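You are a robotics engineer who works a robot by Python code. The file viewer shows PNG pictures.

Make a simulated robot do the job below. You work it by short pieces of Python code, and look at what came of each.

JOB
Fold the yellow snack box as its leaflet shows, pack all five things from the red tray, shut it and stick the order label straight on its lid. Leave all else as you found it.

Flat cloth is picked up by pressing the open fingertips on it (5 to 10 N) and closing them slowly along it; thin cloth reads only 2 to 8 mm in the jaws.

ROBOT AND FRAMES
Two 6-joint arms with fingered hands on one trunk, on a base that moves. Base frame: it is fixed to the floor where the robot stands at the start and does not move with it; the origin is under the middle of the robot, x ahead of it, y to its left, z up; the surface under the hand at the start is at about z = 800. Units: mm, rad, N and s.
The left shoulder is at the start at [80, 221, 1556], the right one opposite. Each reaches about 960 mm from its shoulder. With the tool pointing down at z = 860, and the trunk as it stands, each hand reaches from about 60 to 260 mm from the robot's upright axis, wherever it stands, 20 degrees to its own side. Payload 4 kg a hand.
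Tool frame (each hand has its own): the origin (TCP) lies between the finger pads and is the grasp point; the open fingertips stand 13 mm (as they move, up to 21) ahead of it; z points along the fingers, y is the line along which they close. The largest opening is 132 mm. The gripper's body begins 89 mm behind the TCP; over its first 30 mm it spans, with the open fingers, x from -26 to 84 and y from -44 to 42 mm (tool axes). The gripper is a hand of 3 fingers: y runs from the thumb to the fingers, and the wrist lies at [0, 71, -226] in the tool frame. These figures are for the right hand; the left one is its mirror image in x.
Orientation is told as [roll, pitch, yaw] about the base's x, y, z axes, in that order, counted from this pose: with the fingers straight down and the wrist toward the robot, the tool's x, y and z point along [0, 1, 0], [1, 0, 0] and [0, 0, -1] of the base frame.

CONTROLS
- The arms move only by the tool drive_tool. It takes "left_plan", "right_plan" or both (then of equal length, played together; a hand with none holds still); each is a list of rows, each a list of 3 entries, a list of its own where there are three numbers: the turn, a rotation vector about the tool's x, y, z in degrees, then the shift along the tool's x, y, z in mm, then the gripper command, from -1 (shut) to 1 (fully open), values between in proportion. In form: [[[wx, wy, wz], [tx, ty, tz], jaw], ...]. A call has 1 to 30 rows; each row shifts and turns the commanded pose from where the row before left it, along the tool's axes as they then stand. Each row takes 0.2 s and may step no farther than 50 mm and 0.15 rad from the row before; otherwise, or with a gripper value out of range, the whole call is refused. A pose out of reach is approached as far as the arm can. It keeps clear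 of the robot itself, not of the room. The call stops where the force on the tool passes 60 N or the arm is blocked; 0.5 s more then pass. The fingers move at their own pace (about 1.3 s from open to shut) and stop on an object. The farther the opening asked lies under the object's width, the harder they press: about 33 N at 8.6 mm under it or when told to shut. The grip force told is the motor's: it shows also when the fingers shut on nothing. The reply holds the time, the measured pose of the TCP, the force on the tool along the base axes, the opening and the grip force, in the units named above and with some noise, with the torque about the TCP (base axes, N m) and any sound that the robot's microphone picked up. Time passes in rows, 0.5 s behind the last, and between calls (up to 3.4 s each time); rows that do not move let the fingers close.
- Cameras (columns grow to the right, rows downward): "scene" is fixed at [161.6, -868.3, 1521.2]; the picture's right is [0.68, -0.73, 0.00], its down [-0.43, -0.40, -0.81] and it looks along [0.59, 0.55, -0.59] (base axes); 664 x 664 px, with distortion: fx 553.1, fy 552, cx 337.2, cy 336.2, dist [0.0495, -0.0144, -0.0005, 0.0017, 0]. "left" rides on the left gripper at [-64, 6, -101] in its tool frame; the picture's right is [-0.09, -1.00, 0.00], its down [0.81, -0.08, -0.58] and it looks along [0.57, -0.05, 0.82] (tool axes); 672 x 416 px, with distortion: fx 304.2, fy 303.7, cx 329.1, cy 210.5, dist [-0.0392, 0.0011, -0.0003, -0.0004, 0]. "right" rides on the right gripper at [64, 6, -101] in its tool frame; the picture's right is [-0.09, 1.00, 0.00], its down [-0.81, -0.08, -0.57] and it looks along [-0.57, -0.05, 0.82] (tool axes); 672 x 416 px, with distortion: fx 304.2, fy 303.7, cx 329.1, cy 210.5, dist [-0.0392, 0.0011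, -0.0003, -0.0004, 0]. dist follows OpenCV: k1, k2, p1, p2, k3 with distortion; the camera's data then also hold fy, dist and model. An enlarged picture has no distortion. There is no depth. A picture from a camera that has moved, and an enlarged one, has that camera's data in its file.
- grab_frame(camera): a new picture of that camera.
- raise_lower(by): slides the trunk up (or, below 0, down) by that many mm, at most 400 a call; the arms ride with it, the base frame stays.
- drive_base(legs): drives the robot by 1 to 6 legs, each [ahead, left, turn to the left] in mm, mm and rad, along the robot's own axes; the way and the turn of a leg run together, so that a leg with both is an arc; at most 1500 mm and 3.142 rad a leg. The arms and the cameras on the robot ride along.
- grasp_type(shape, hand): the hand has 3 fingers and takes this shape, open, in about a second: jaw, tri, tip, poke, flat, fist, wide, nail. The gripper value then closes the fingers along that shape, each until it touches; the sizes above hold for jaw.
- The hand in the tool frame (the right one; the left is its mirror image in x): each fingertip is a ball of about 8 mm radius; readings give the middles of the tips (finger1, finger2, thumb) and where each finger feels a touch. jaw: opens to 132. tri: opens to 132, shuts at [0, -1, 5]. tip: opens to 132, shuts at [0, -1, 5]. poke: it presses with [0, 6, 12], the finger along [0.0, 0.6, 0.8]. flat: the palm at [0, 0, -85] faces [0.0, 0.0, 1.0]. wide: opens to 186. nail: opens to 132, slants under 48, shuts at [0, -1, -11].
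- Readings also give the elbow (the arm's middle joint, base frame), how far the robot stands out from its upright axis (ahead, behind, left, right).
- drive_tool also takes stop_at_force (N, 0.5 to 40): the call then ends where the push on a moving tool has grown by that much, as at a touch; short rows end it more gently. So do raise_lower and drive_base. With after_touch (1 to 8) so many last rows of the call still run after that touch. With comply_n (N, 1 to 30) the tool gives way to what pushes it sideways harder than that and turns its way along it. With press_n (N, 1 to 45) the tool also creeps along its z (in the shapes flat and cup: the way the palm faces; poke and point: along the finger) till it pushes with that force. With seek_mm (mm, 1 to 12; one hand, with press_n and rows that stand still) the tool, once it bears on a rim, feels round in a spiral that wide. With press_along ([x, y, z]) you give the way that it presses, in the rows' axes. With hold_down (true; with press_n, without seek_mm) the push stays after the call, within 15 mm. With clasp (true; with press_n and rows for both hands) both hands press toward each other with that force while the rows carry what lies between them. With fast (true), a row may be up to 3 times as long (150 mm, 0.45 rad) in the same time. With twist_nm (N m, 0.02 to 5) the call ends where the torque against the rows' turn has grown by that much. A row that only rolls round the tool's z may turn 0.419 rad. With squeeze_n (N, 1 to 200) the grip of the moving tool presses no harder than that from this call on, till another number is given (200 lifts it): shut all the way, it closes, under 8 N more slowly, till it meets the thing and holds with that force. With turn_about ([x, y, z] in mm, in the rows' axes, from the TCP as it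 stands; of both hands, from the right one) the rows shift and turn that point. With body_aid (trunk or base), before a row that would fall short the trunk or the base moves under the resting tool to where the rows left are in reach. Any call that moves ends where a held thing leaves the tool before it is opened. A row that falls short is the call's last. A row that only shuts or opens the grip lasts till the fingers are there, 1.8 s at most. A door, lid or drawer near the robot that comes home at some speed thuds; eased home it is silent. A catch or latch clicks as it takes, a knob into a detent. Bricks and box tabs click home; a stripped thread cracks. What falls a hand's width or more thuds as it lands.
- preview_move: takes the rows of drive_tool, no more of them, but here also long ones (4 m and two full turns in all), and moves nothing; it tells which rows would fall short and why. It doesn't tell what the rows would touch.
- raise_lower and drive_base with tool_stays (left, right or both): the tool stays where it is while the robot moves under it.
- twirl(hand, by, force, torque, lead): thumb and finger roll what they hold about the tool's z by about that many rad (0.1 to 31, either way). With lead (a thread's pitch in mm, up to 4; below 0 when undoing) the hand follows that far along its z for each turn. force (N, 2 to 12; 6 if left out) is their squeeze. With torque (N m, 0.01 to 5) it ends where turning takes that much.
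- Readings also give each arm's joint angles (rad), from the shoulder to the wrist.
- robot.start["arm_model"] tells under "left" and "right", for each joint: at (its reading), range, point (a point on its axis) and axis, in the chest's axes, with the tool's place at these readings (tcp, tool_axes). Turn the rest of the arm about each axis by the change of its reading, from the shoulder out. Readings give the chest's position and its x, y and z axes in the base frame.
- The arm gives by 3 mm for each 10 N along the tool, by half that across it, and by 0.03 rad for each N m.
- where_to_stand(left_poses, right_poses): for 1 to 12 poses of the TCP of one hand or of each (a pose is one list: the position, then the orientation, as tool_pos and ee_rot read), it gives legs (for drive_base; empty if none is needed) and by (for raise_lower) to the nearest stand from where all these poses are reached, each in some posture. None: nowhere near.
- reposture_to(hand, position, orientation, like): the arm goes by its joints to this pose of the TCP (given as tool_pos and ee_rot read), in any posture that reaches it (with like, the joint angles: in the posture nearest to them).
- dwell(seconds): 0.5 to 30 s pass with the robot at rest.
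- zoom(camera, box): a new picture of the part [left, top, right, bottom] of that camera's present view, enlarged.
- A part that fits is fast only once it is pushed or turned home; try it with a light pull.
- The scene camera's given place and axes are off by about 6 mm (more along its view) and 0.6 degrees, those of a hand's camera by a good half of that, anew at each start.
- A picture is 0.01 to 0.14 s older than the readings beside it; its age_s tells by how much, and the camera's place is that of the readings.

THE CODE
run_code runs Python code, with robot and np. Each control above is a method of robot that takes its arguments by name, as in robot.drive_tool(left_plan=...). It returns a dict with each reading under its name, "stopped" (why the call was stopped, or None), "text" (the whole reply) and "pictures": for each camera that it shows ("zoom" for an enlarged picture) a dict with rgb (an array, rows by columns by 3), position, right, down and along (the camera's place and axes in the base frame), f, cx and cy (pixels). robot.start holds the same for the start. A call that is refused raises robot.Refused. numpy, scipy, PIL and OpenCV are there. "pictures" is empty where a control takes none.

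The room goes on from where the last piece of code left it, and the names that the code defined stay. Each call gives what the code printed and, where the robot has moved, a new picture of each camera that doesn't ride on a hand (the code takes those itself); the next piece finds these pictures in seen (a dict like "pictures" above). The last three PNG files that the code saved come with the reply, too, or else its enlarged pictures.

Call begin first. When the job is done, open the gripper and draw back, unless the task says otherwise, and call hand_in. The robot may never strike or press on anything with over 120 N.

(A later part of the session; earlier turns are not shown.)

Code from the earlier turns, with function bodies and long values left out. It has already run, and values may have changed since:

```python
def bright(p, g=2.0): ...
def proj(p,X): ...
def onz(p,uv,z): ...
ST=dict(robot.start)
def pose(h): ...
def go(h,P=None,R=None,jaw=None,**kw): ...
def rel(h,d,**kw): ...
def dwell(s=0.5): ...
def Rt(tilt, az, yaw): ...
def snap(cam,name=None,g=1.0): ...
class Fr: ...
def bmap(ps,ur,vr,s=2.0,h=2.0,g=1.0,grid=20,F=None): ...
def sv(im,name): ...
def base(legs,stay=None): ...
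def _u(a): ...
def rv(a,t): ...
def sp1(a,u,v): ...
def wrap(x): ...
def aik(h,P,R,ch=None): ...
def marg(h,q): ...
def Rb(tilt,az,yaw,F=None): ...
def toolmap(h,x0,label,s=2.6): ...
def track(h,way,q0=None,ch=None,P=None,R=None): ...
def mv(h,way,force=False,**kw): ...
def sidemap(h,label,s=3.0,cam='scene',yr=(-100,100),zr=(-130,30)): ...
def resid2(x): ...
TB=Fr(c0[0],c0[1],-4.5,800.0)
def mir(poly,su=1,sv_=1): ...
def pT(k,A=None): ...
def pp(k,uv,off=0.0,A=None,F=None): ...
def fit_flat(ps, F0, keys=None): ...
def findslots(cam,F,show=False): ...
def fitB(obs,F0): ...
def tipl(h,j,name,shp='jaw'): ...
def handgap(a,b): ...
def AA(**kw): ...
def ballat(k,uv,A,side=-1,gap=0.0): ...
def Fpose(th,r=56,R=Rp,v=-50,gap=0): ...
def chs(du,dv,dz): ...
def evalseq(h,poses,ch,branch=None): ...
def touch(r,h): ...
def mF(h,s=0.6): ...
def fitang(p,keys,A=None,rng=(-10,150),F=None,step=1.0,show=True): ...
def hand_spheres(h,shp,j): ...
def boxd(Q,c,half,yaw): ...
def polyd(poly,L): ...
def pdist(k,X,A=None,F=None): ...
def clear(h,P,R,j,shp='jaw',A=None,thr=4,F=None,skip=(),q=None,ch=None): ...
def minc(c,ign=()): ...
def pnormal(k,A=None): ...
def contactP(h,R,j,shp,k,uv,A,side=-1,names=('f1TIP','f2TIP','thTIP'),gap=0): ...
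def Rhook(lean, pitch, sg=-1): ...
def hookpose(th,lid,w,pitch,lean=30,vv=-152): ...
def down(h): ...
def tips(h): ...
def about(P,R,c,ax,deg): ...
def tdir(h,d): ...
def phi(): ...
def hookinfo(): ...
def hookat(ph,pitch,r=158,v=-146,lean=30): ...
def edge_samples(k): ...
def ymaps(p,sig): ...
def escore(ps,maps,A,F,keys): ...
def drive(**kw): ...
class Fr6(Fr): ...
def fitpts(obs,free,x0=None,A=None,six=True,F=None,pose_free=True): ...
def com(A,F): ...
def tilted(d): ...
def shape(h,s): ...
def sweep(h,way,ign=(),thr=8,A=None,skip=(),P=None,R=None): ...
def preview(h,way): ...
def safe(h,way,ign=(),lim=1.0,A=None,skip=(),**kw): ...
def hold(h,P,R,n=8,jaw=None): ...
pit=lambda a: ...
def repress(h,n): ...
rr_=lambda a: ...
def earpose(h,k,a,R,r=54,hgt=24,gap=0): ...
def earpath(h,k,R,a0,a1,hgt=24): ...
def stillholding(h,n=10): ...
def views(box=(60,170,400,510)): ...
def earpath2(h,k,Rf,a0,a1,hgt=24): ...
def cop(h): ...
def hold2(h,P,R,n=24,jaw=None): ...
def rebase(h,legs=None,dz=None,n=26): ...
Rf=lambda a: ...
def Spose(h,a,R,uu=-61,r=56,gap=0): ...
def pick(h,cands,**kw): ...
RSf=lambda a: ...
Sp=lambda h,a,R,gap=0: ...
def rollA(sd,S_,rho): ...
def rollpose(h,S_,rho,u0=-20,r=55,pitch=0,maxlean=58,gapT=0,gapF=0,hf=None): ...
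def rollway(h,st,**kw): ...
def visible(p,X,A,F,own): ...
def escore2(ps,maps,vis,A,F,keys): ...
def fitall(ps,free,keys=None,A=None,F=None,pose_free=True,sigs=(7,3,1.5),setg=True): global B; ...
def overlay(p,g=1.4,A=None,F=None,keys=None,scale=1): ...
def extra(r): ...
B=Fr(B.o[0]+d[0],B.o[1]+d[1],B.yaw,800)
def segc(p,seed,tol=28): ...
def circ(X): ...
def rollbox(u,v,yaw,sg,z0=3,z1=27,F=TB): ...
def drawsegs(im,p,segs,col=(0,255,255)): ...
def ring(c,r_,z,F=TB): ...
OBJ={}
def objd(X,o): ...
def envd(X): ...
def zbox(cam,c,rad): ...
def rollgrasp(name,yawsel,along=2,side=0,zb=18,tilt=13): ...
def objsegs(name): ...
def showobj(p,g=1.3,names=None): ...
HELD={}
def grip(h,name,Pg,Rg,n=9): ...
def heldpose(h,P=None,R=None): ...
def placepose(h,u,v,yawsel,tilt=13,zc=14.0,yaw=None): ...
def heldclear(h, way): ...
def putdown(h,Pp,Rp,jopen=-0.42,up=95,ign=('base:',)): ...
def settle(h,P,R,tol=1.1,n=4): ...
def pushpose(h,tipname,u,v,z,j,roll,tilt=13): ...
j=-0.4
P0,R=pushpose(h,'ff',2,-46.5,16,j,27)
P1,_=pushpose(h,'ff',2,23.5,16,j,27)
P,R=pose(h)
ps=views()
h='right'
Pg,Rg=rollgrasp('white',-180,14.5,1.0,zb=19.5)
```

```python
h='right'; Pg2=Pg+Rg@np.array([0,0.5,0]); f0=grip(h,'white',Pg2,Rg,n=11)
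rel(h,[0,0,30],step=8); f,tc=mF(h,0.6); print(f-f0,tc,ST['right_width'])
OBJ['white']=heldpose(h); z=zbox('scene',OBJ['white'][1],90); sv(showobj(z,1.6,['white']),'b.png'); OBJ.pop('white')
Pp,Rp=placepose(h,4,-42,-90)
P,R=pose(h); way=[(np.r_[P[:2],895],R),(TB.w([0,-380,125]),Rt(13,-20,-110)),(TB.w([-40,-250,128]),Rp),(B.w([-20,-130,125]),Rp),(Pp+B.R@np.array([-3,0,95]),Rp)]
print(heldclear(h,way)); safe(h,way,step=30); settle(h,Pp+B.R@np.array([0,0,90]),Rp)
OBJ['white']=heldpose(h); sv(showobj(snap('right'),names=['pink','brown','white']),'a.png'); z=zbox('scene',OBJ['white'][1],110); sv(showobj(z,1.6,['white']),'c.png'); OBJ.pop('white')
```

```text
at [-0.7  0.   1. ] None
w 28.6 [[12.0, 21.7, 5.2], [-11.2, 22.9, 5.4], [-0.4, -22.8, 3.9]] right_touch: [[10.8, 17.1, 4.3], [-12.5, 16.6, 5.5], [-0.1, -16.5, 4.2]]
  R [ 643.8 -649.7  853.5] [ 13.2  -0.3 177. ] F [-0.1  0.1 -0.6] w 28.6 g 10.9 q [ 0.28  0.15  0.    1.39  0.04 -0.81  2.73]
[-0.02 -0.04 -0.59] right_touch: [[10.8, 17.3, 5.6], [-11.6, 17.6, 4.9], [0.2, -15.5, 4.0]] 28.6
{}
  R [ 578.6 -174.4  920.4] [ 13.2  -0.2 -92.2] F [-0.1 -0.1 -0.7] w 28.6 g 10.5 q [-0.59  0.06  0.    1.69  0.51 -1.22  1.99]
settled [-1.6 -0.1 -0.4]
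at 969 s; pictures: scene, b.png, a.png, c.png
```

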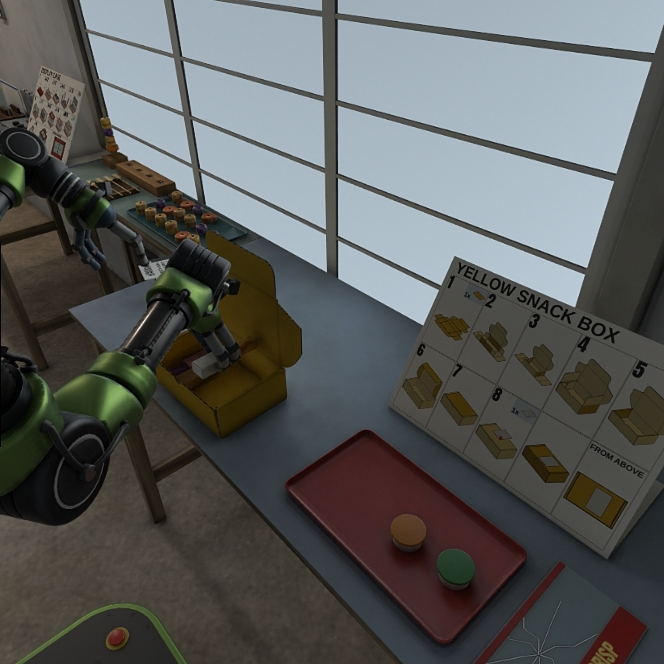

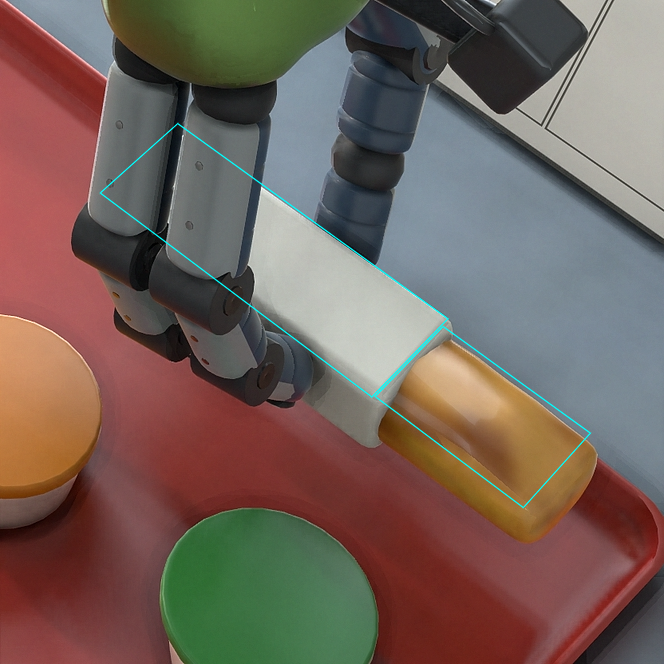

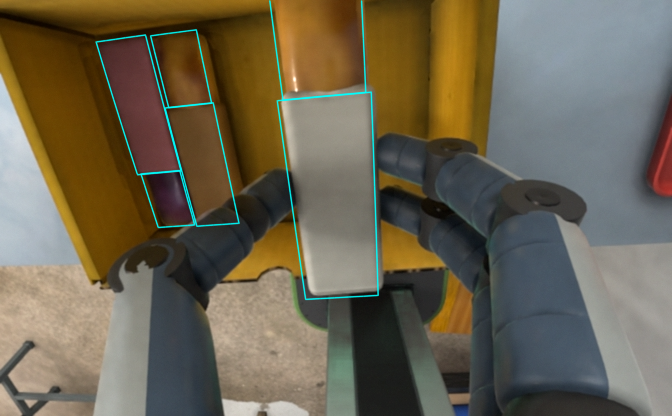

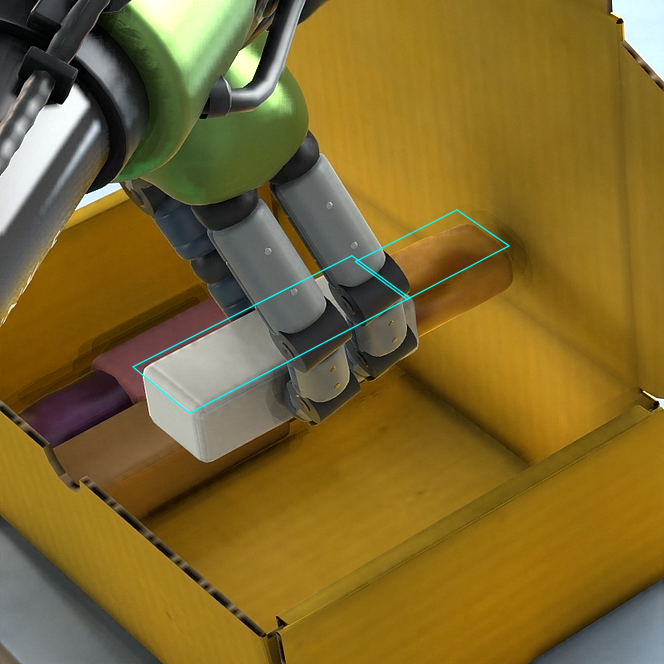

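```python
h='right'; Pp,Rp=placepose(h,3.5,-42,-90); putdown(h,Pp,Rp,up=55); c=B.b(OBJ['white'][1]); print(c.round(1))
j=-0.4; P0,R=pushpose(h,'th',2.0,c[1]+28,15,j,-27); P1,_=pushpose(h,'th',2.0,-56,15,j,-27)
print(clear(h,P0,R,j,thr=5),{k:v for k,v in clear(h,P1,R,j,thr=8).items() if not k.startswith(('white'))})
safe(h,[(P0+B.R@np.array([0,-10,34]),R,j),(P0+[0,0,18],R,j)]); settle(h,P0+[0,0,16],R)
go(h,P0,R,step=5,stop_at_force=3); print(tips(h).round(1))
go(h,(P0+P1)/2,R,step=4,stop_at_force=5); p=snap('right'); sv(bmap(p,(-90,90),(-130,130),s=3,h=25,g=1.5),'b.png')
```

```text
clear {} {'table': 7.1, 'base': 4.6}
  STOP stopped in row 6 (right hand): the force on the tool changed by as much as was asked; the commanded pose now lies on the row's line, as far along as the tool got
down at [ 0.04 -0.9   0.5 ] [ 0.  -0.1  0.2]
w 37.6
  R [ 583.8 -175.9  881.2] [ 13.1  -0.1 -92.8] F [ 0.   0.  -0.1] w 37.6 g 0.1 q [-0.58  0.07  0.    1.56  0.54 -1.11  1.92]
[  3.5 -42.9  14.5]
{'white:f2TIP': 4.7, 'white:thTIP': 4.0, 'base:thTIP': 4.5} {'table:thTIP': 7.0, 'base:thd': 6.3, 'base:thTIP': 4.5, 'eFR:f1m': 5.2, 'eFR:f1d': 3.4, 'eFR:f2m': -6.0, 'eFR:f2d': -6.2, 'eFR:f2TIP': -0.9, 'eKR:f1m': 2.7, 'eKR:f1d': -3.8, 'eKR:f1TIP': -0.8, 'SR:f1m': -1.6, 'SR:f1d': -2.0, 'SR:f1TIP': 2.4, 'SR:f2m': -1.8, 'SR:f2d': -2.2, 'SR:f2TIP': 2.2, 'TR:f1m': -5.0, 'TR:f1d': 2.5, 'TR:f2m': -3.8, 'TR:f2d': 7.9, 'IR:f1m': -7.6, 'IR:f1d': -8.0, 'IR:f1TIP': -3.6, 'IR:f2m': -7.8, 'IR:f2d': -8.0, 'IR:f2TIP': -3.8}
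  R [ 594.1 -173.3  845.7] [ 14.3 -26.2 -99.1] F [-0.2 -0.2  0. ] w 39.3 g 0.0 q [-0.77  0.3   0.    1.18  0.02 -1.16  2.27]
settled [ 0.4 -0.1 -0.3]
  R [ 595.  -172.2  832. ] [ 14.3 -26.3 -99.1] F [-0.2  0.3 -0.3] w 39.3 g 0.1 q [-0.77  0.31  0.    1.12  0.02 -1.11  2.27]
[[  8.2 -66.1  42.7]
 [-16.3 -65.5  37.3]
 [  1.1 -14.3  15.6]]
  R [ 595.2 -193.3  830.9] [ 14.8 -26.1 -99.3] F [-0.1  1.5  1.6] w 39.6 g 0.1 q [-0.74  0.27  0.    1.18  0.03 -1.12  2.24]
at 984 s; pictures: scene, b.png
```

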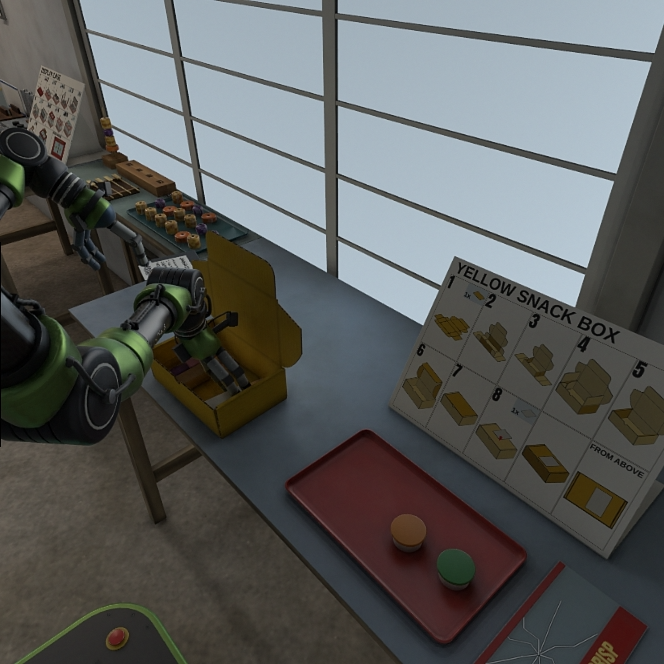

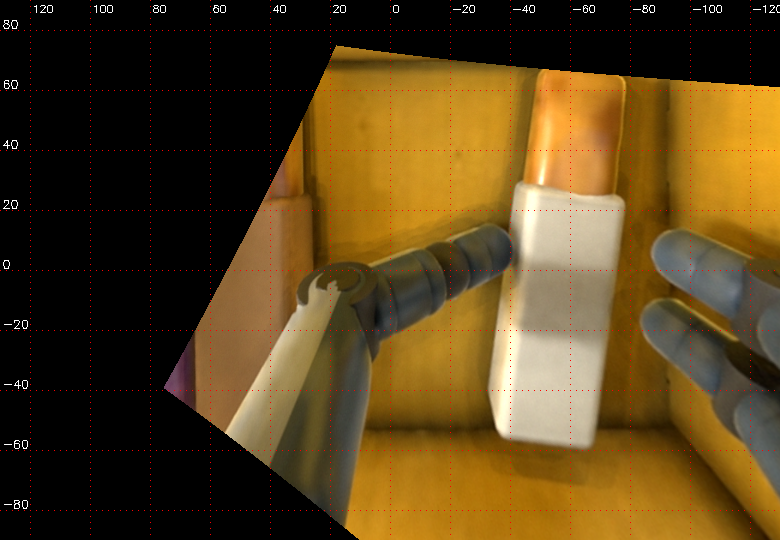

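```python
h='right'; print(mF(h))
OBJ['white']=('roll',B.w([4.5,-59,14]),B.yaw+180-6)
rel(h,B.R@np.array([0,8,6]),step=5,quiet=True)
j=-0.7; P0,R=pushpose(h,'th',-6,-29,15.5,j,-42); P1,_=pushpose(h,'th',-6,-56,15.5,j,-42)
print(clear(h,P0,R,j,thr=5),{k:v for k,v in clear(h,P1,R,j,thr=8).items() if not k.startswith(('white'))})
Pm,Rm=pushpose(h,'th',0,-26,28,-0.4,-33)
safe(h,[(Pm,Rm,-0.4),(P0+[0,0,10],R,j)],lim=0.5); dwell(0.5); go(h,P0,R,step=5,stop_at_force=3); print(tips(h).round(1))
go(h,P0+(P1-P0)*0.55,R,step=4,stop_at_force=5); p=snap('right'); sv(bmap(p,(-90,90),(-130,130),s=3,h=25,g=1.5),'b.png'); print(mF(h))
```

```text
(array([-0.53,  1.03,  1.74]), 'right_touch: [-, -, [-4.7, -29.5, 12.5]]')
{'brown:thp': 1.9, 'brown:thm': -0.7, 'white:f2d': 4.6, 'white:f2TIP': 1.2, 'white:thTIP': 4.7} {'table:thTIP': 7.5, 'base:thd': 5.9, 'base:thTIP': 5.0}
  R [ 588.  -172.4  842.3] [  17.2  -40.6 -104.3] F [ 0.7 -0.3  0.1] w 23.1 g 8.5 q [-0.86  0.46  0.    0.87 -0.2  -1.2   2.46]
  STOP stopped in row 3 (right hand): the force on the tool changed by as much as was asked; the commanded pose now lies on the row's line, as far along as the tool got
  R [ 588.1 -173.2  835.4] [  17.3  -40.5 -104.1] F [ 0.1  0.  -0.2] w 20.1 g 0.0 q [-0.86  0.46  0.    0.85 -0.2  -1.18  2.46]
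[[  0.1 -55.8  46.4]
 [-22.7 -56.9  41.2]
 [ -5.7 -28.8  19.9]]
  R [ 587.2 -188.4  829.1] [  17.3  -40.5 -104.1] F [-0.5  0.2  0. ] w 19.6 g 0.1 q [-0.84  0.42  0.    0.89 -0.2  -1.18  2.44]
(array([-0.44,  0.06, -0.01]), '')
at 990 s; pictures: scene, b.png
```

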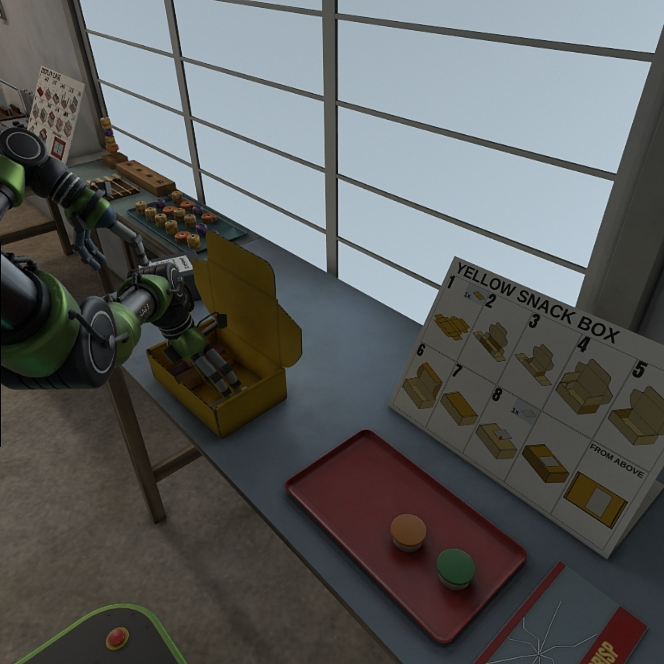

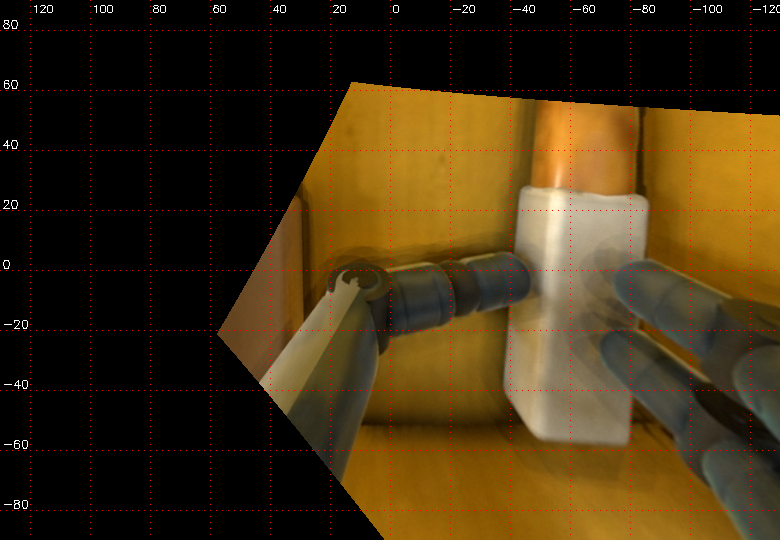

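```python
h='right'; P,R=pose(h)
go(h,P+B.R@np.array([0,2,2]),R,step=3,quiet=True); P,R=pose(h)
go(h,P+B.R@np.array([-5,0,0]),R,step=3,quiet=True)
go(h,P+B.R@np.array([-5,-13,0]),R,step=3,stop_at_force=5,quiet=True); print(tips(h).round(1),mF(h))
rel(h,B.R@np.array([0,6,4]),step=5,quiet=True); rel(h,B.R@np.array([0,6,30]),step=15,quiet=True)
OBJ['white']=('roll',B.w([4.5,-79,14]),B.yaw+180)
safe(h,[(B.w([-2,-45,125]),Rb(15,0,-90),0.2)],squeeze_n=200); dwell(1)
ps=views(); fitall(ps,[],sigs=(3,1.5)); sv(bmap(ps[1],(-90,90),(-130,130),s=3,h=25,g=1.5),'b.png'); sv(showobj(ps[1],names=['pink','brown','white']),'a.png')
```

```text
[[ -5.6 -78.9  43.5]
 [-28.4 -80.   38.3]
 [-11.9 -50.9  17.4]] (array([ 0.28,  0.25, -0.1 ]), '')
  R [ 597.3 -177.7  926.6] [ 15.   -0.2 -92.8] F [-0.1 -0.3  0.1] w 78.7 g 0.1 q [-0.57  0.08  0.    1.67  0.5  -1.21  1.96]
fit Fr(599.1,-133.7,-2.44) [-41.45  -6.89] {} score 235
at 998 s; pictures: scene, b.png, a.png
```

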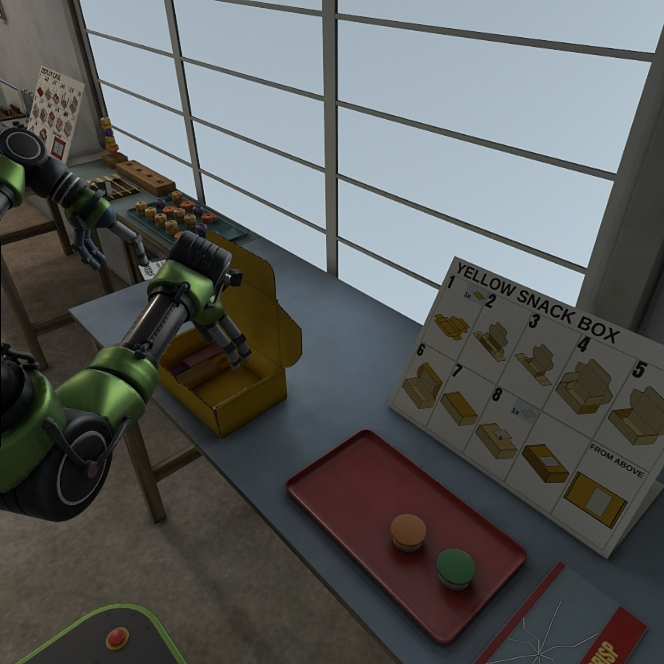

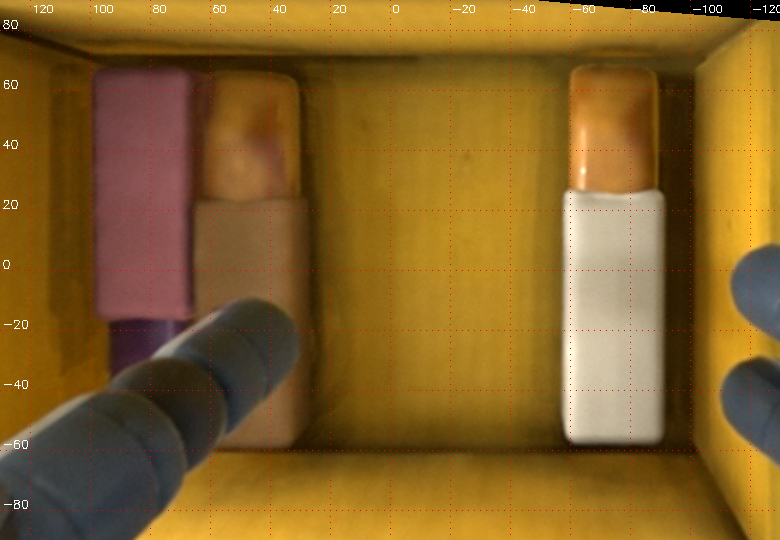

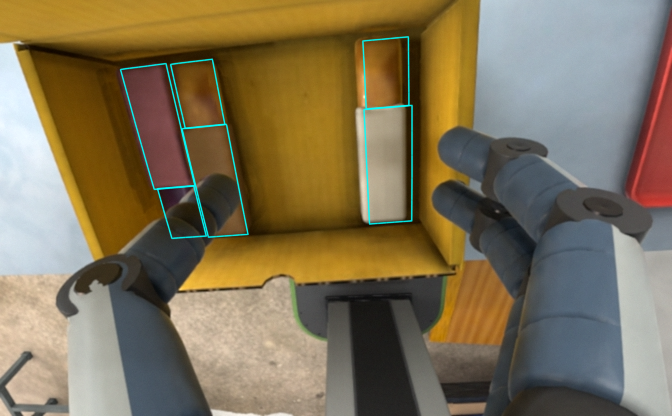

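```python
OBJ['white']=('roll',B.w([5,-75,14]),B.yaw+180); OBJ['pink']=('roll',B.w([4.5,80.5,14]),B.yaw); OBJ['brown']=('roll',B.w([3.5,48,14]),B.yaw+180)
def dippose(c,R,zb,j=-0.22):
    return np.r_[c[:2],800+zb]-R@np.array([0,-0.8,4.7])
h='right'
for u_,tilt,yaw in ((24,18,-90),(24,15,-110),(24,12,-120),(-31,0,-90),(-31,0,-110),(-31,0,-70)):
  for zb in (20,22):
    R=Rb(tilt,yaw+90,yaw); P=dippose(B.w([u_,-13,0]),R,zb); c=clear(h,P,R,-0.22,thr=5); c.update(clear(h,P+[0,0,60],R,-0.22,thr=5)); 
    print(u_,tilt,yaw,zb,{k:min(v for kk,v in c.items() if kk.split(':')[0]==k) for k in set(a.split(':')[0] for a in c)},np.round(evalseq(h,[(P+[0,0,100],R),(P,R)],None,'A')[0],2))
for nm in ('orange','green'):
  for tilt,yaw in ((18,-110),(18,-150),(0,-130),(0,-150),(0,-180)):
    R=Rt(tilt,yaw+90,yaw); P=dippose(OBJ[nm][1],R,21); print(nm,tilt,yaw,clear(h,P,R,-0.15,thr=4),np.round(evalseq(h,[(P+[0,0,100],R),(P,R)],None,'A')[0],2))
```

```text
24 18 -90 20 {'white': -3.8, 'brown': 0.6} 0.89
24 18 -90 22 {'white': -2.5, 'brown': 1.5} 0.88
24 15 -110 20 {'white': -0.4, 'lid': 4.9, 'brown': 4.1} 0.6
24 15 -110 22 {'white': 0.8, 'lid': 5.0} 0.6
24 12 -120 20 {'white': 0.2, 'lid': 3.8} 0.37
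24 12 -120 22 {'white': 1.3, 'lid': 3.8, 'tuck': 4.8} 0.37
-31 0 -90 20 {'white': -1.3, 'brown': 0.8} 0.65
-31 0 -90 22 {'white': 0.0, 'brown': 1.6} 0.64
-31 0 -110 20 {'white': -2.5, 'brown': 2.8} 0.54
-31 0 -110 22 {'white': -1.4, 'brown': 3.6} 0.54
-31 0 -70 20 {'white': -2.5, 'brown': 2.8} 0.45
-31 0 -70 22 {'white': -1.4, 'brown': 3.6} 0.44
orange 18 -110 {'orange:thTIP': 3.1} 0.39
orange 18 -150 {'orange:thTIP': 3.1} 0.73
orange 0 -130 {'orange:thTIP': 3.1} 0.39
orange 0 -150 {'orange:thTIP': 3.1} 0.6
orange 0 -180 {'orange:thTIP': 3.1} 0.35
green 18 -110 {'green:thTIP': 3.1} 0.31
green 18 -150 {'green:thTIP': 3.1} 0.8
green 0 -130 {'tray:f1d': 3.6, 'tray:f1TIP': 3.5, 'green:thTIP': 3.1} 0.33
green 0 -150 {'green:thTIP': 3.1} 0.54
green 0 -180 {'green:thTIP': 3.1} 0.53
at 998 s; pictures: none, as the robot has not moved
```

```python
h='right'; Rg=Rt(15,-40,-130); Pg=dippose(OBJ['orange'][1],Rg,20.5)
safe(h,[(B.w([-8,-130,125]),Rb(13,0,-90),-0.1),(Pg+[0,0,80],Rg,-0.1),(Pg+[0,0,28],Rg,-0.1)],squeeze_n=200); settle(h,Pg+[0,0,24],Rg); print(ST['right_width'])
p=snap('right'); sv(showobj(p,names=['orange','green']),'a.png')
uv=proj(p,OBJ['orange'][1]+[0,0,12])[0].astype(int); c=segc(p,tuple(uv),14); cc,rr=circ(onz(p,c,827.3)); print(cc-OBJ['orange'][1][:2],rr)
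```

```text
R [ 578.7 -606.3  852.2] [  15.1    0.1 -130.3] F [-0.9  0.  -0.1] w 59.4 g 0.1 q [ 0.44 -0.04  0.    1.59  0.69 -1.24  1.53]
settled [ 0.6  0.4 -0.4]
59.4
[-2.21 -0.  ] 25.057926931666042
at 1003 s; pictures: scene, a.png
```

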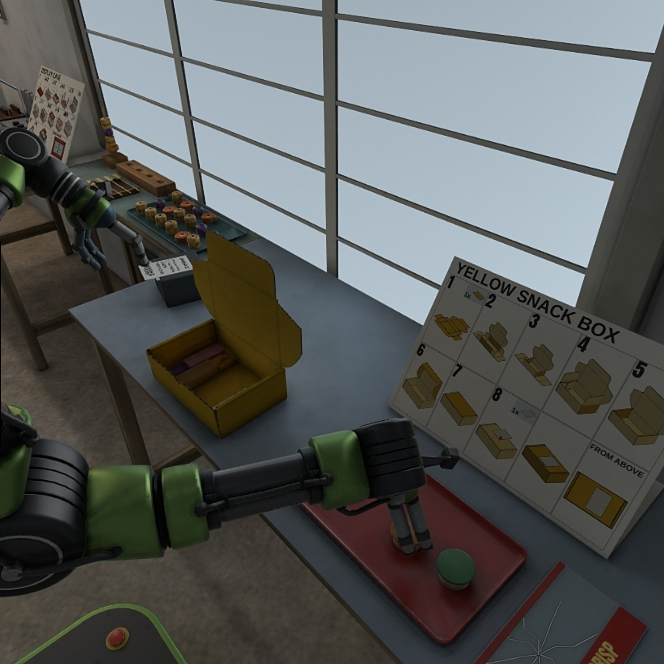

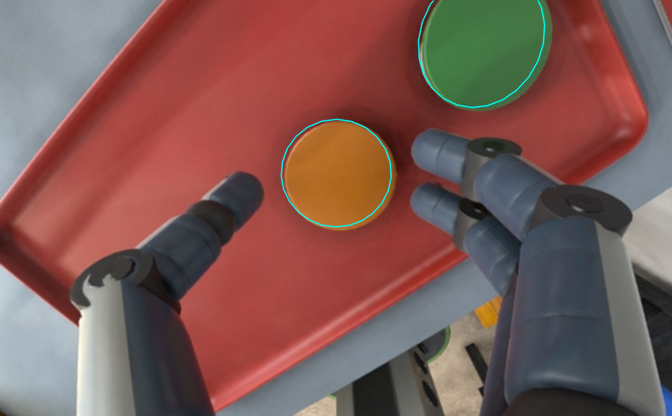

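```python
h='right'; OBJ['orange']=('dip',np.r_[cc,815.2],0); Pg=dippose(OBJ['orange'][1],Rg,20.5)
settle(h,Pg+[0,0,16],Rg); f0=grip(h,'orange',Pg,Rg,n=8)
rel(h,[0,0,30],step=8); f,tc=mF(h,0.6); print(f-f0,tc,ST['right_width'],HELD[h][2])
OBJ['orange']=heldpose(h); sv(showobj(snap('right'),names=['orange']),'a.png'); z=zbox('scene',OBJ['orange'][1],70); sv(showobj(z,1.6,['orange']),'b.png'); OBJ.pop('orange')
```

```text
settled [ 0.2  0.3 -0.6]
at [0.2 0.6 1.3] None
w 41.9 [[12.5, 29.9, 5.1], [-12.3, 28.4, 4.8], [-0.3, -29.4, 4.2]] right_touch: [[9.6, 24.6, 5.2], [-9.0, 22.3, 4.3], [-0.2, -23.1, 0.1]]
  R [ 580.3 -607.4  855.1] [  15.1    0.1 -130.5] F [-0.1  0.7  0. ] w 41.9 g 7.8 q [ 0.44 -0.03  0.    1.6   0.68 -1.25  1.54]
[ 0.56 -0.21 -0.36] right_touch: [[9.4, 23.0, 4.7], [-8.6, 21.9, 3.8], [0.0, -24.3, 0.4]] 41.9 [ 0.    1.4  11.39]
at 1012 s; pictures: scene, a.png, b.png
```

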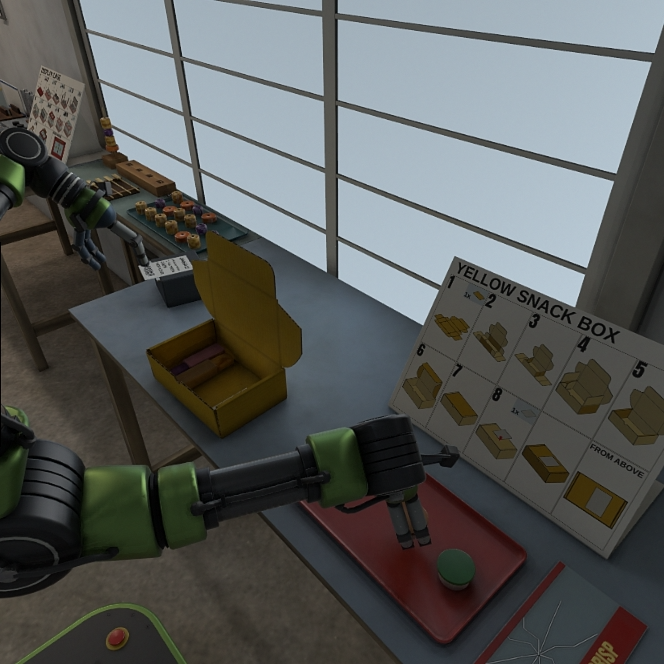

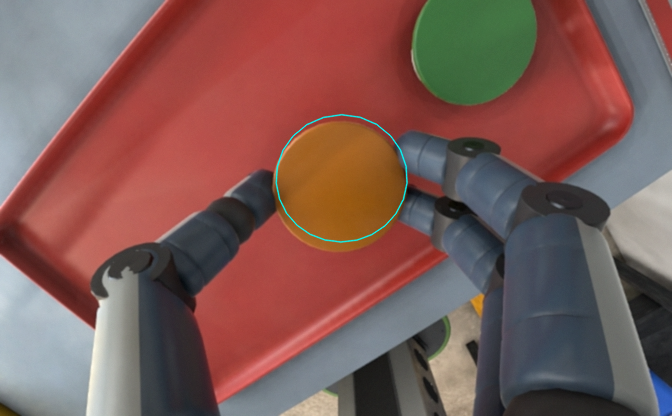

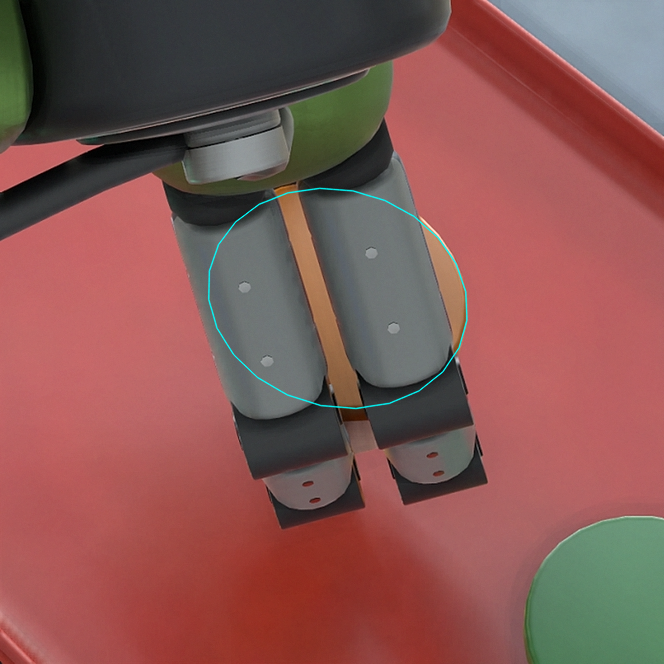

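```python
def refit_dip(h):
    p=snap(h); o=heldpose(h); uv=proj(p,o[1]+[0,0,12])[0].astype(int); c=segc(p,tuple(uv),14); X=onz(p,c,o[1][2]+12.1); cc,rr=circ(X)
    res=np.linalg.norm(X[:,:2]-cc,axis=1)-rr; ok=np.abs(res)<1.0; cc,rr=circ(X[ok]); print('shift',(cc-o[1][:2]).round(1),'r %.1f'%rr,'res %.2f'%res[ok].std())
    P,R=pose(h); nm,kind,c0,Ro=HELD[h]; HELD[h]=(nm,kind,R.T@(np.r_[cc,o[1][2]]-P),Ro)
h='right'; refit_dip(h); print(HELD[h][2])
Pp,Rp=placepose(h,24,-12,None,tilt=15,zc=14.7,yaw=-110)
P,R=pose(h); way=[(np.r_[P[:2],900],R),(TB.w([-40,-250,122]),Rp),(B.w([-10,-130,122]),Rp),(Pp+B.R@np.array([-6,0,92]),Rp)]
print(heldclear(h,way)); safe(h,way,step=30); settle(h,Pp+B.R@np.array([0,0,60]),Rp)
OBJ['orange']=heldpose(h); sv(showobj(snap('right'),names=['pink','brown','white','orange']),'a.png'); z=zbox('scene',OBJ['orange'][1],80); sv(showobj(z,1.6,['orange']),'c.png'); z=zbox('left',OBJ['orange'][1],80); sv(showobj(z,1.6,['orange']),'b.png'); OBJ.pop('orange')
```

```text
shift [-2.1  3.7] r 25.3 res 0.55
[-3.84 -0.03 10.36]
{}
  R [ 614.5 -145.9  916. ] [  14.9   -0.4 -112.4] F [-0.1  0.7  0.4] w 41.7 g 8.1 q [-0.69  0.16  0.    1.54  0.22 -1.01  2.42]
settled [ 0.  -0.8 -0.3]
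at 1019 s; pictures: scene, a.png, c.png, b.png
```

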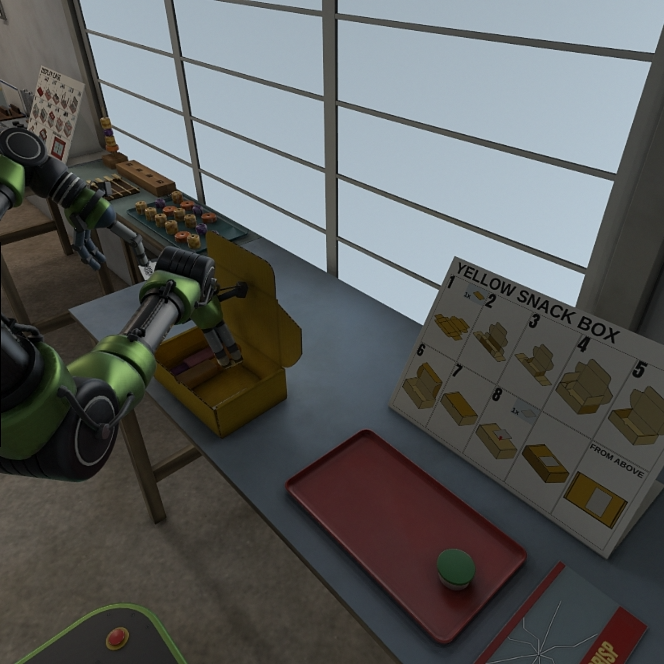

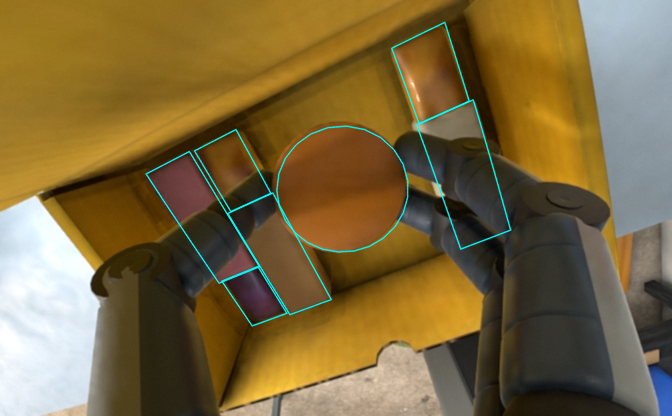

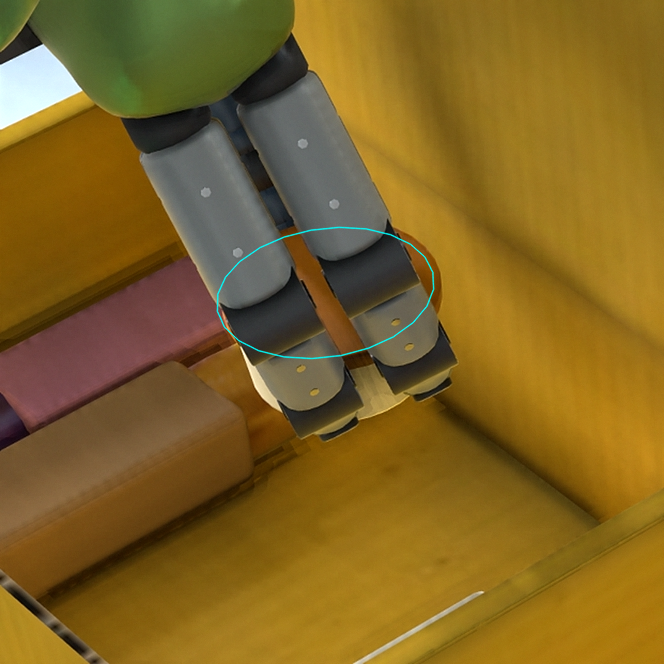

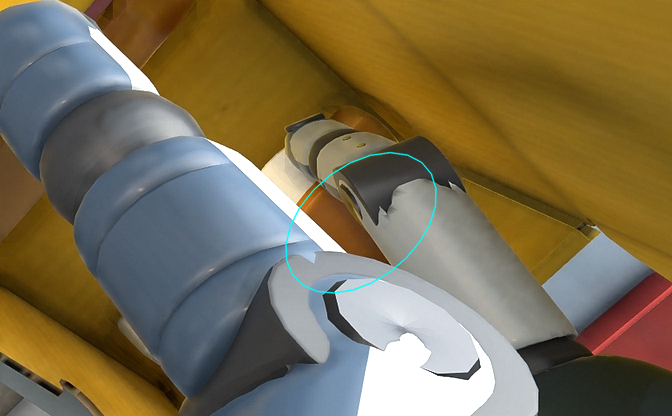

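```python
h='right'; putdown(h,Pp,Rp,jopen=-0.21,up=100); print(B.b(OBJ['orange'][1]).round(1))
p=snap('right'); sv(showobj(p,names=['pink','brown','white','orange']),'a.png')
uv=proj(p,OBJ['orange'][1]+[0,0,12])[0].astype(int); c=segc(p,tuple(uv),10); cc,rr=circ(onz(p,c,826.8)); print(B.b(np.r_[cc,800]).round(1),rr)
```

```text
clear {'lid:cam': 2.7, 'tuck:cam': 4.5, 'brown:thd': 6.2, 'brown:thTIP': 6.5, 'white:f1d': 3.6, 'white:f1TIP': 3.8, 'white:f2d': 6.9} {'table': 7.5, 'base': 5.0}
  STOP stopped in row 7 (right hand): the force on the tool changed by as much as was asked; the commanded pose now lies on the row's line, as far along as the tool got
down at [-1.02  0.36 -2.1 ] [-0.4 -0.1 -0.1]
w 51.4
  R [ 619.5 -146.9  924. ] [  14.8   -0.2 -112.5] F [-0.4 -0.2 -0.4] w 51.4 g 0.1 q [-0.68  0.17  0.    1.56  0.22 -1.02  2.42]
[ 22.8 -11.6  12.6]
[ 25.1 -11.    0. ] 24.998716122105403
at 1027 s; pictures: scene, a.png
```

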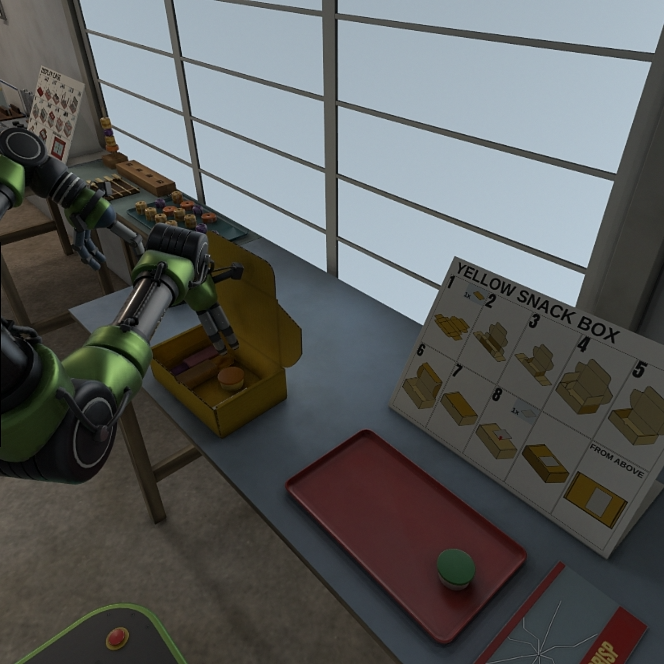

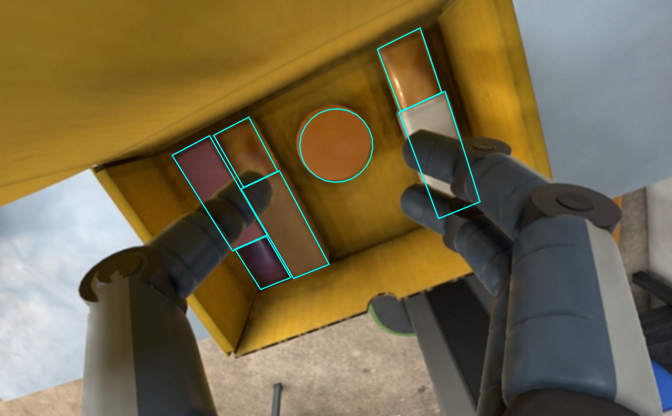

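```python
OBJ['orange']=('dip',np.r_[cc,814.7],0)
h='right'; Rg=Rt(0,0,-150); Pg=dippose(OBJ['green'][1],Rg,20.5)
safe(h,[(B.w([-8,-130,125]),Rb(13,0,-100),-0.1),(Pg+[0,0,80],Rg,-0.1),(Pg+[0,0,28],Rg,-0.1)],squeeze_n=200); settle(h,Pg+[0,0,24],Rg)
p=snap('right'); sv(showobj(p,names=['green']),'a.png')
uv=proj(p,OBJ['green'][1]+[0,0,12])[0].astype(int); c=segc(p,tuple(uv),14); cc,rr=circ(onz(p,c,827.3)); print(cc-OBJ['green'][1][:2],rr)
assert np.linalg.norm(cc-OBJ['green'][1][:2])<5 and abs(rr-25.2)<1
OBJ['green']=('dip',np.r_[cc,815.2],0); Pg=dippose(OBJ['green'][1],Rg,20.5); print(clear(h,Pg,Rg,-0.1))
settle(h,Pg+[0,0,16],Rg); f0=grip(h,'green',Pg,Rg,n=8)
rel(h,[0,0,30],step=8); f,tc=mF(h,0.6); print(f-f0,tc,ST['right_width'],HELD[h][2]); refit_dip(h)
OBJ['green']=heldpose(h); sv(showobj(snap('right'),names=['green']),'b.png'); OBJ.pop('green')
```

```text
R [ 580.4 -687.5  851.2] [  -0.2    0.2 -150.4] F [0.3 0.6 0. ] w 58.7 g 0.1 q [ 0.6   0.19  0.    1.35  0.68 -1.31  1.83]
settled [ 0.   0.7 -0.4]
[-2.15 -0.76] 24.762891233462828
{}
settled [ 0.6 -0.4  1.1]
at [ 0.4 -0.5 -0.2] None
w 41.3 [[12.1, 28.5, 5.6], [-12.2, 29.7, 4.8], [-0.7, -27.9, 3.1]] right_touch: [[9.0, 23.4, 2.6], [-9.7, 24.3, 1.2], [0.4, -23.5, 0.2]]
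  R [ 578.5 -689.4  853.7] [   0.1    0.1 -150.3] F [ 0.  -0.1 -0.8] w 41.3 g 7.7 q [ 0.61  0.19  0.    1.35  0.67 -1.31  1.83]
[ 0.16  0.23 -0.66] right_touch: [[8.4, 24.3, 2.7], [-9.1, 24.3, 2.1], [0.2, -23.4, -0.1]] 41.3 [0.  2.9 9.9]
shift [2.1 1.3] r 25.6 res 0.45
at 1040 s; pictures: scene, a.png, b.png
```

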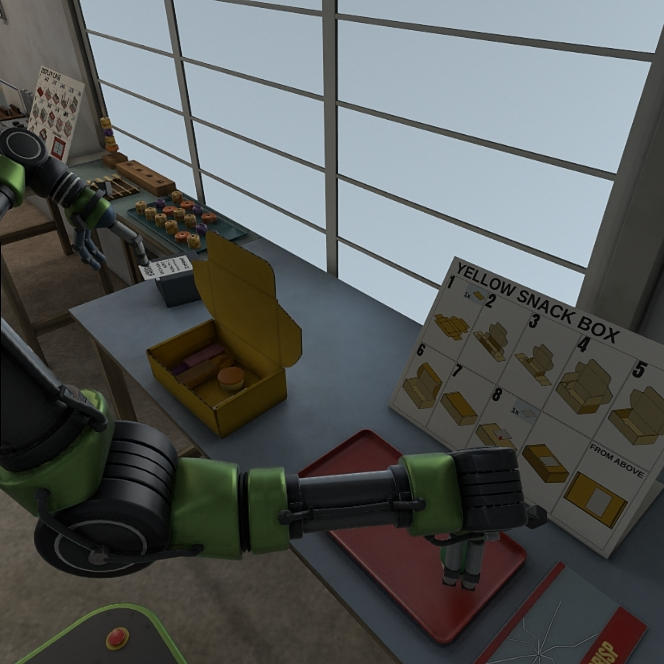

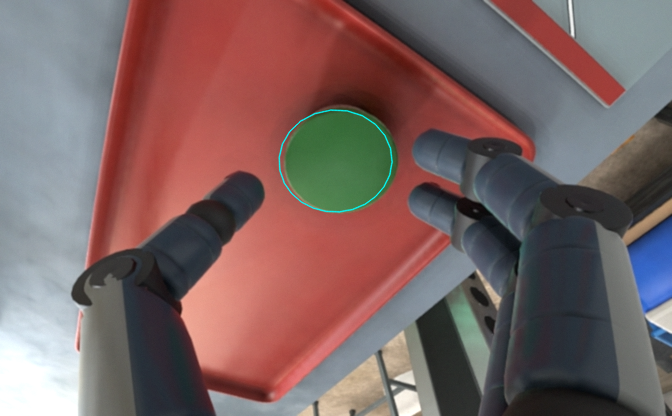

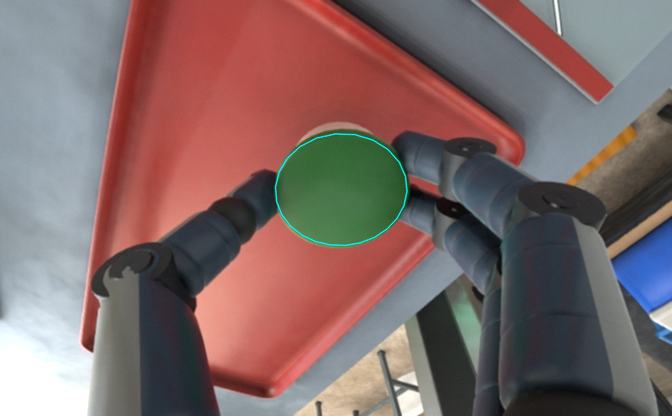

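```python
h='right'; Pp,Rp=placepose(h,-29,-12.5,None,tilt=0,zc=14.7,yaw=-90)
P,R=pose(h); way=[(np.r_[P[:2],895],R),(TB.w([-40,-400,110]),Rt(0,0,-130)),(TB.w([-70,-250,118]),Rt(0,0,-110)),(B.w([-30,-130,118]),Rb(0,0,-100)),(Pp+B.R@np.array([0,0,92]),Rp)]
print(heldclear(h,way)); safe(h,way,step=30); settle(h,Pp+B.R@np.array([0,0,60]),Rp)
putdown(h,Pp,Rp,jopen=-0.21,up=100)
p=snap('right'); uv=proj(p,OBJ['green'][1]+[0,0,12])[0].astype(int); c=segc(p,tuple(uv),10); cc,rr=circ(onz(p,c,826.8)); print(B.b(np.r_[cc,800]).round(1),rr)
safe(h,[(B.w([-2,-10,135]),Rb(20,0,-90),0.9)],squeeze_n=200); dwell(1)
ps=views(); fitall(ps,['SL','SR','F','K','lid'],sigs=(3,1.5),setg=False); sv(bmap(ps[1],(-90,90),(-130,130),s=3,h=25,g=1.5),'b.png'); sv(bright(ps[1],1.3),'a.png')
```

```text
{}
  R [ 567.5 -145.9  916.7] [  0.1   0.  -92.4] F [0.  0.9 0.2] w 41.0 g 8.1 q [-0.6   0.19  0.    1.53  0.59 -1.35  2.11]
settled [ 0.4 -0.2 -1.3]
clear {'brown:thd': 1.1, 'brown:thTIP': 1.5, 'white:f1d': 2.9, 'white:f1TIP': 5.0, 'white:f2d': 2.9, 'white:f2TIP': 5.0} {'table': 7.4, 'orange': 6.5, 'base': 4.9}
  STOP stopped in row 6 (right hand): the force on the tool changed by as much as was asked; the commanded pose now lies on the row's line, as far along as the tool got
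down at [ 1.47 -1.54 -2.2 ] [-0.2  0.4 -0.2]
w 51.5
  R [ 567.7 -144.5  922.4] [ -0.1   0.  -92.5] F [-1.   0.4 -0.4] w 52.1 g 0.1 q [-0.6   0.2   0.    1.54  0.59 -1.36  2.12]
[-25.5 -14.5   0. ] 24.656995989916698
  R [ 597.1 -146.1  935.5] [ 19.9  -0.1 -92.4] F [-0.7 -1.   0.1] w 124.3 g 0.1 q [-0.66  0.09  0.    1.67  0.42 -1.12  2.01]
fit Fr(599.1,-134.5,-2.74) [-41.39  -7.64] {'SL': 88.4, 'SR': 88.5, 'F': 86.9, 'K': 88.0, 'lid': 0.8} score 280
at 1059 s; pictures: scene, b.png, a.png
```

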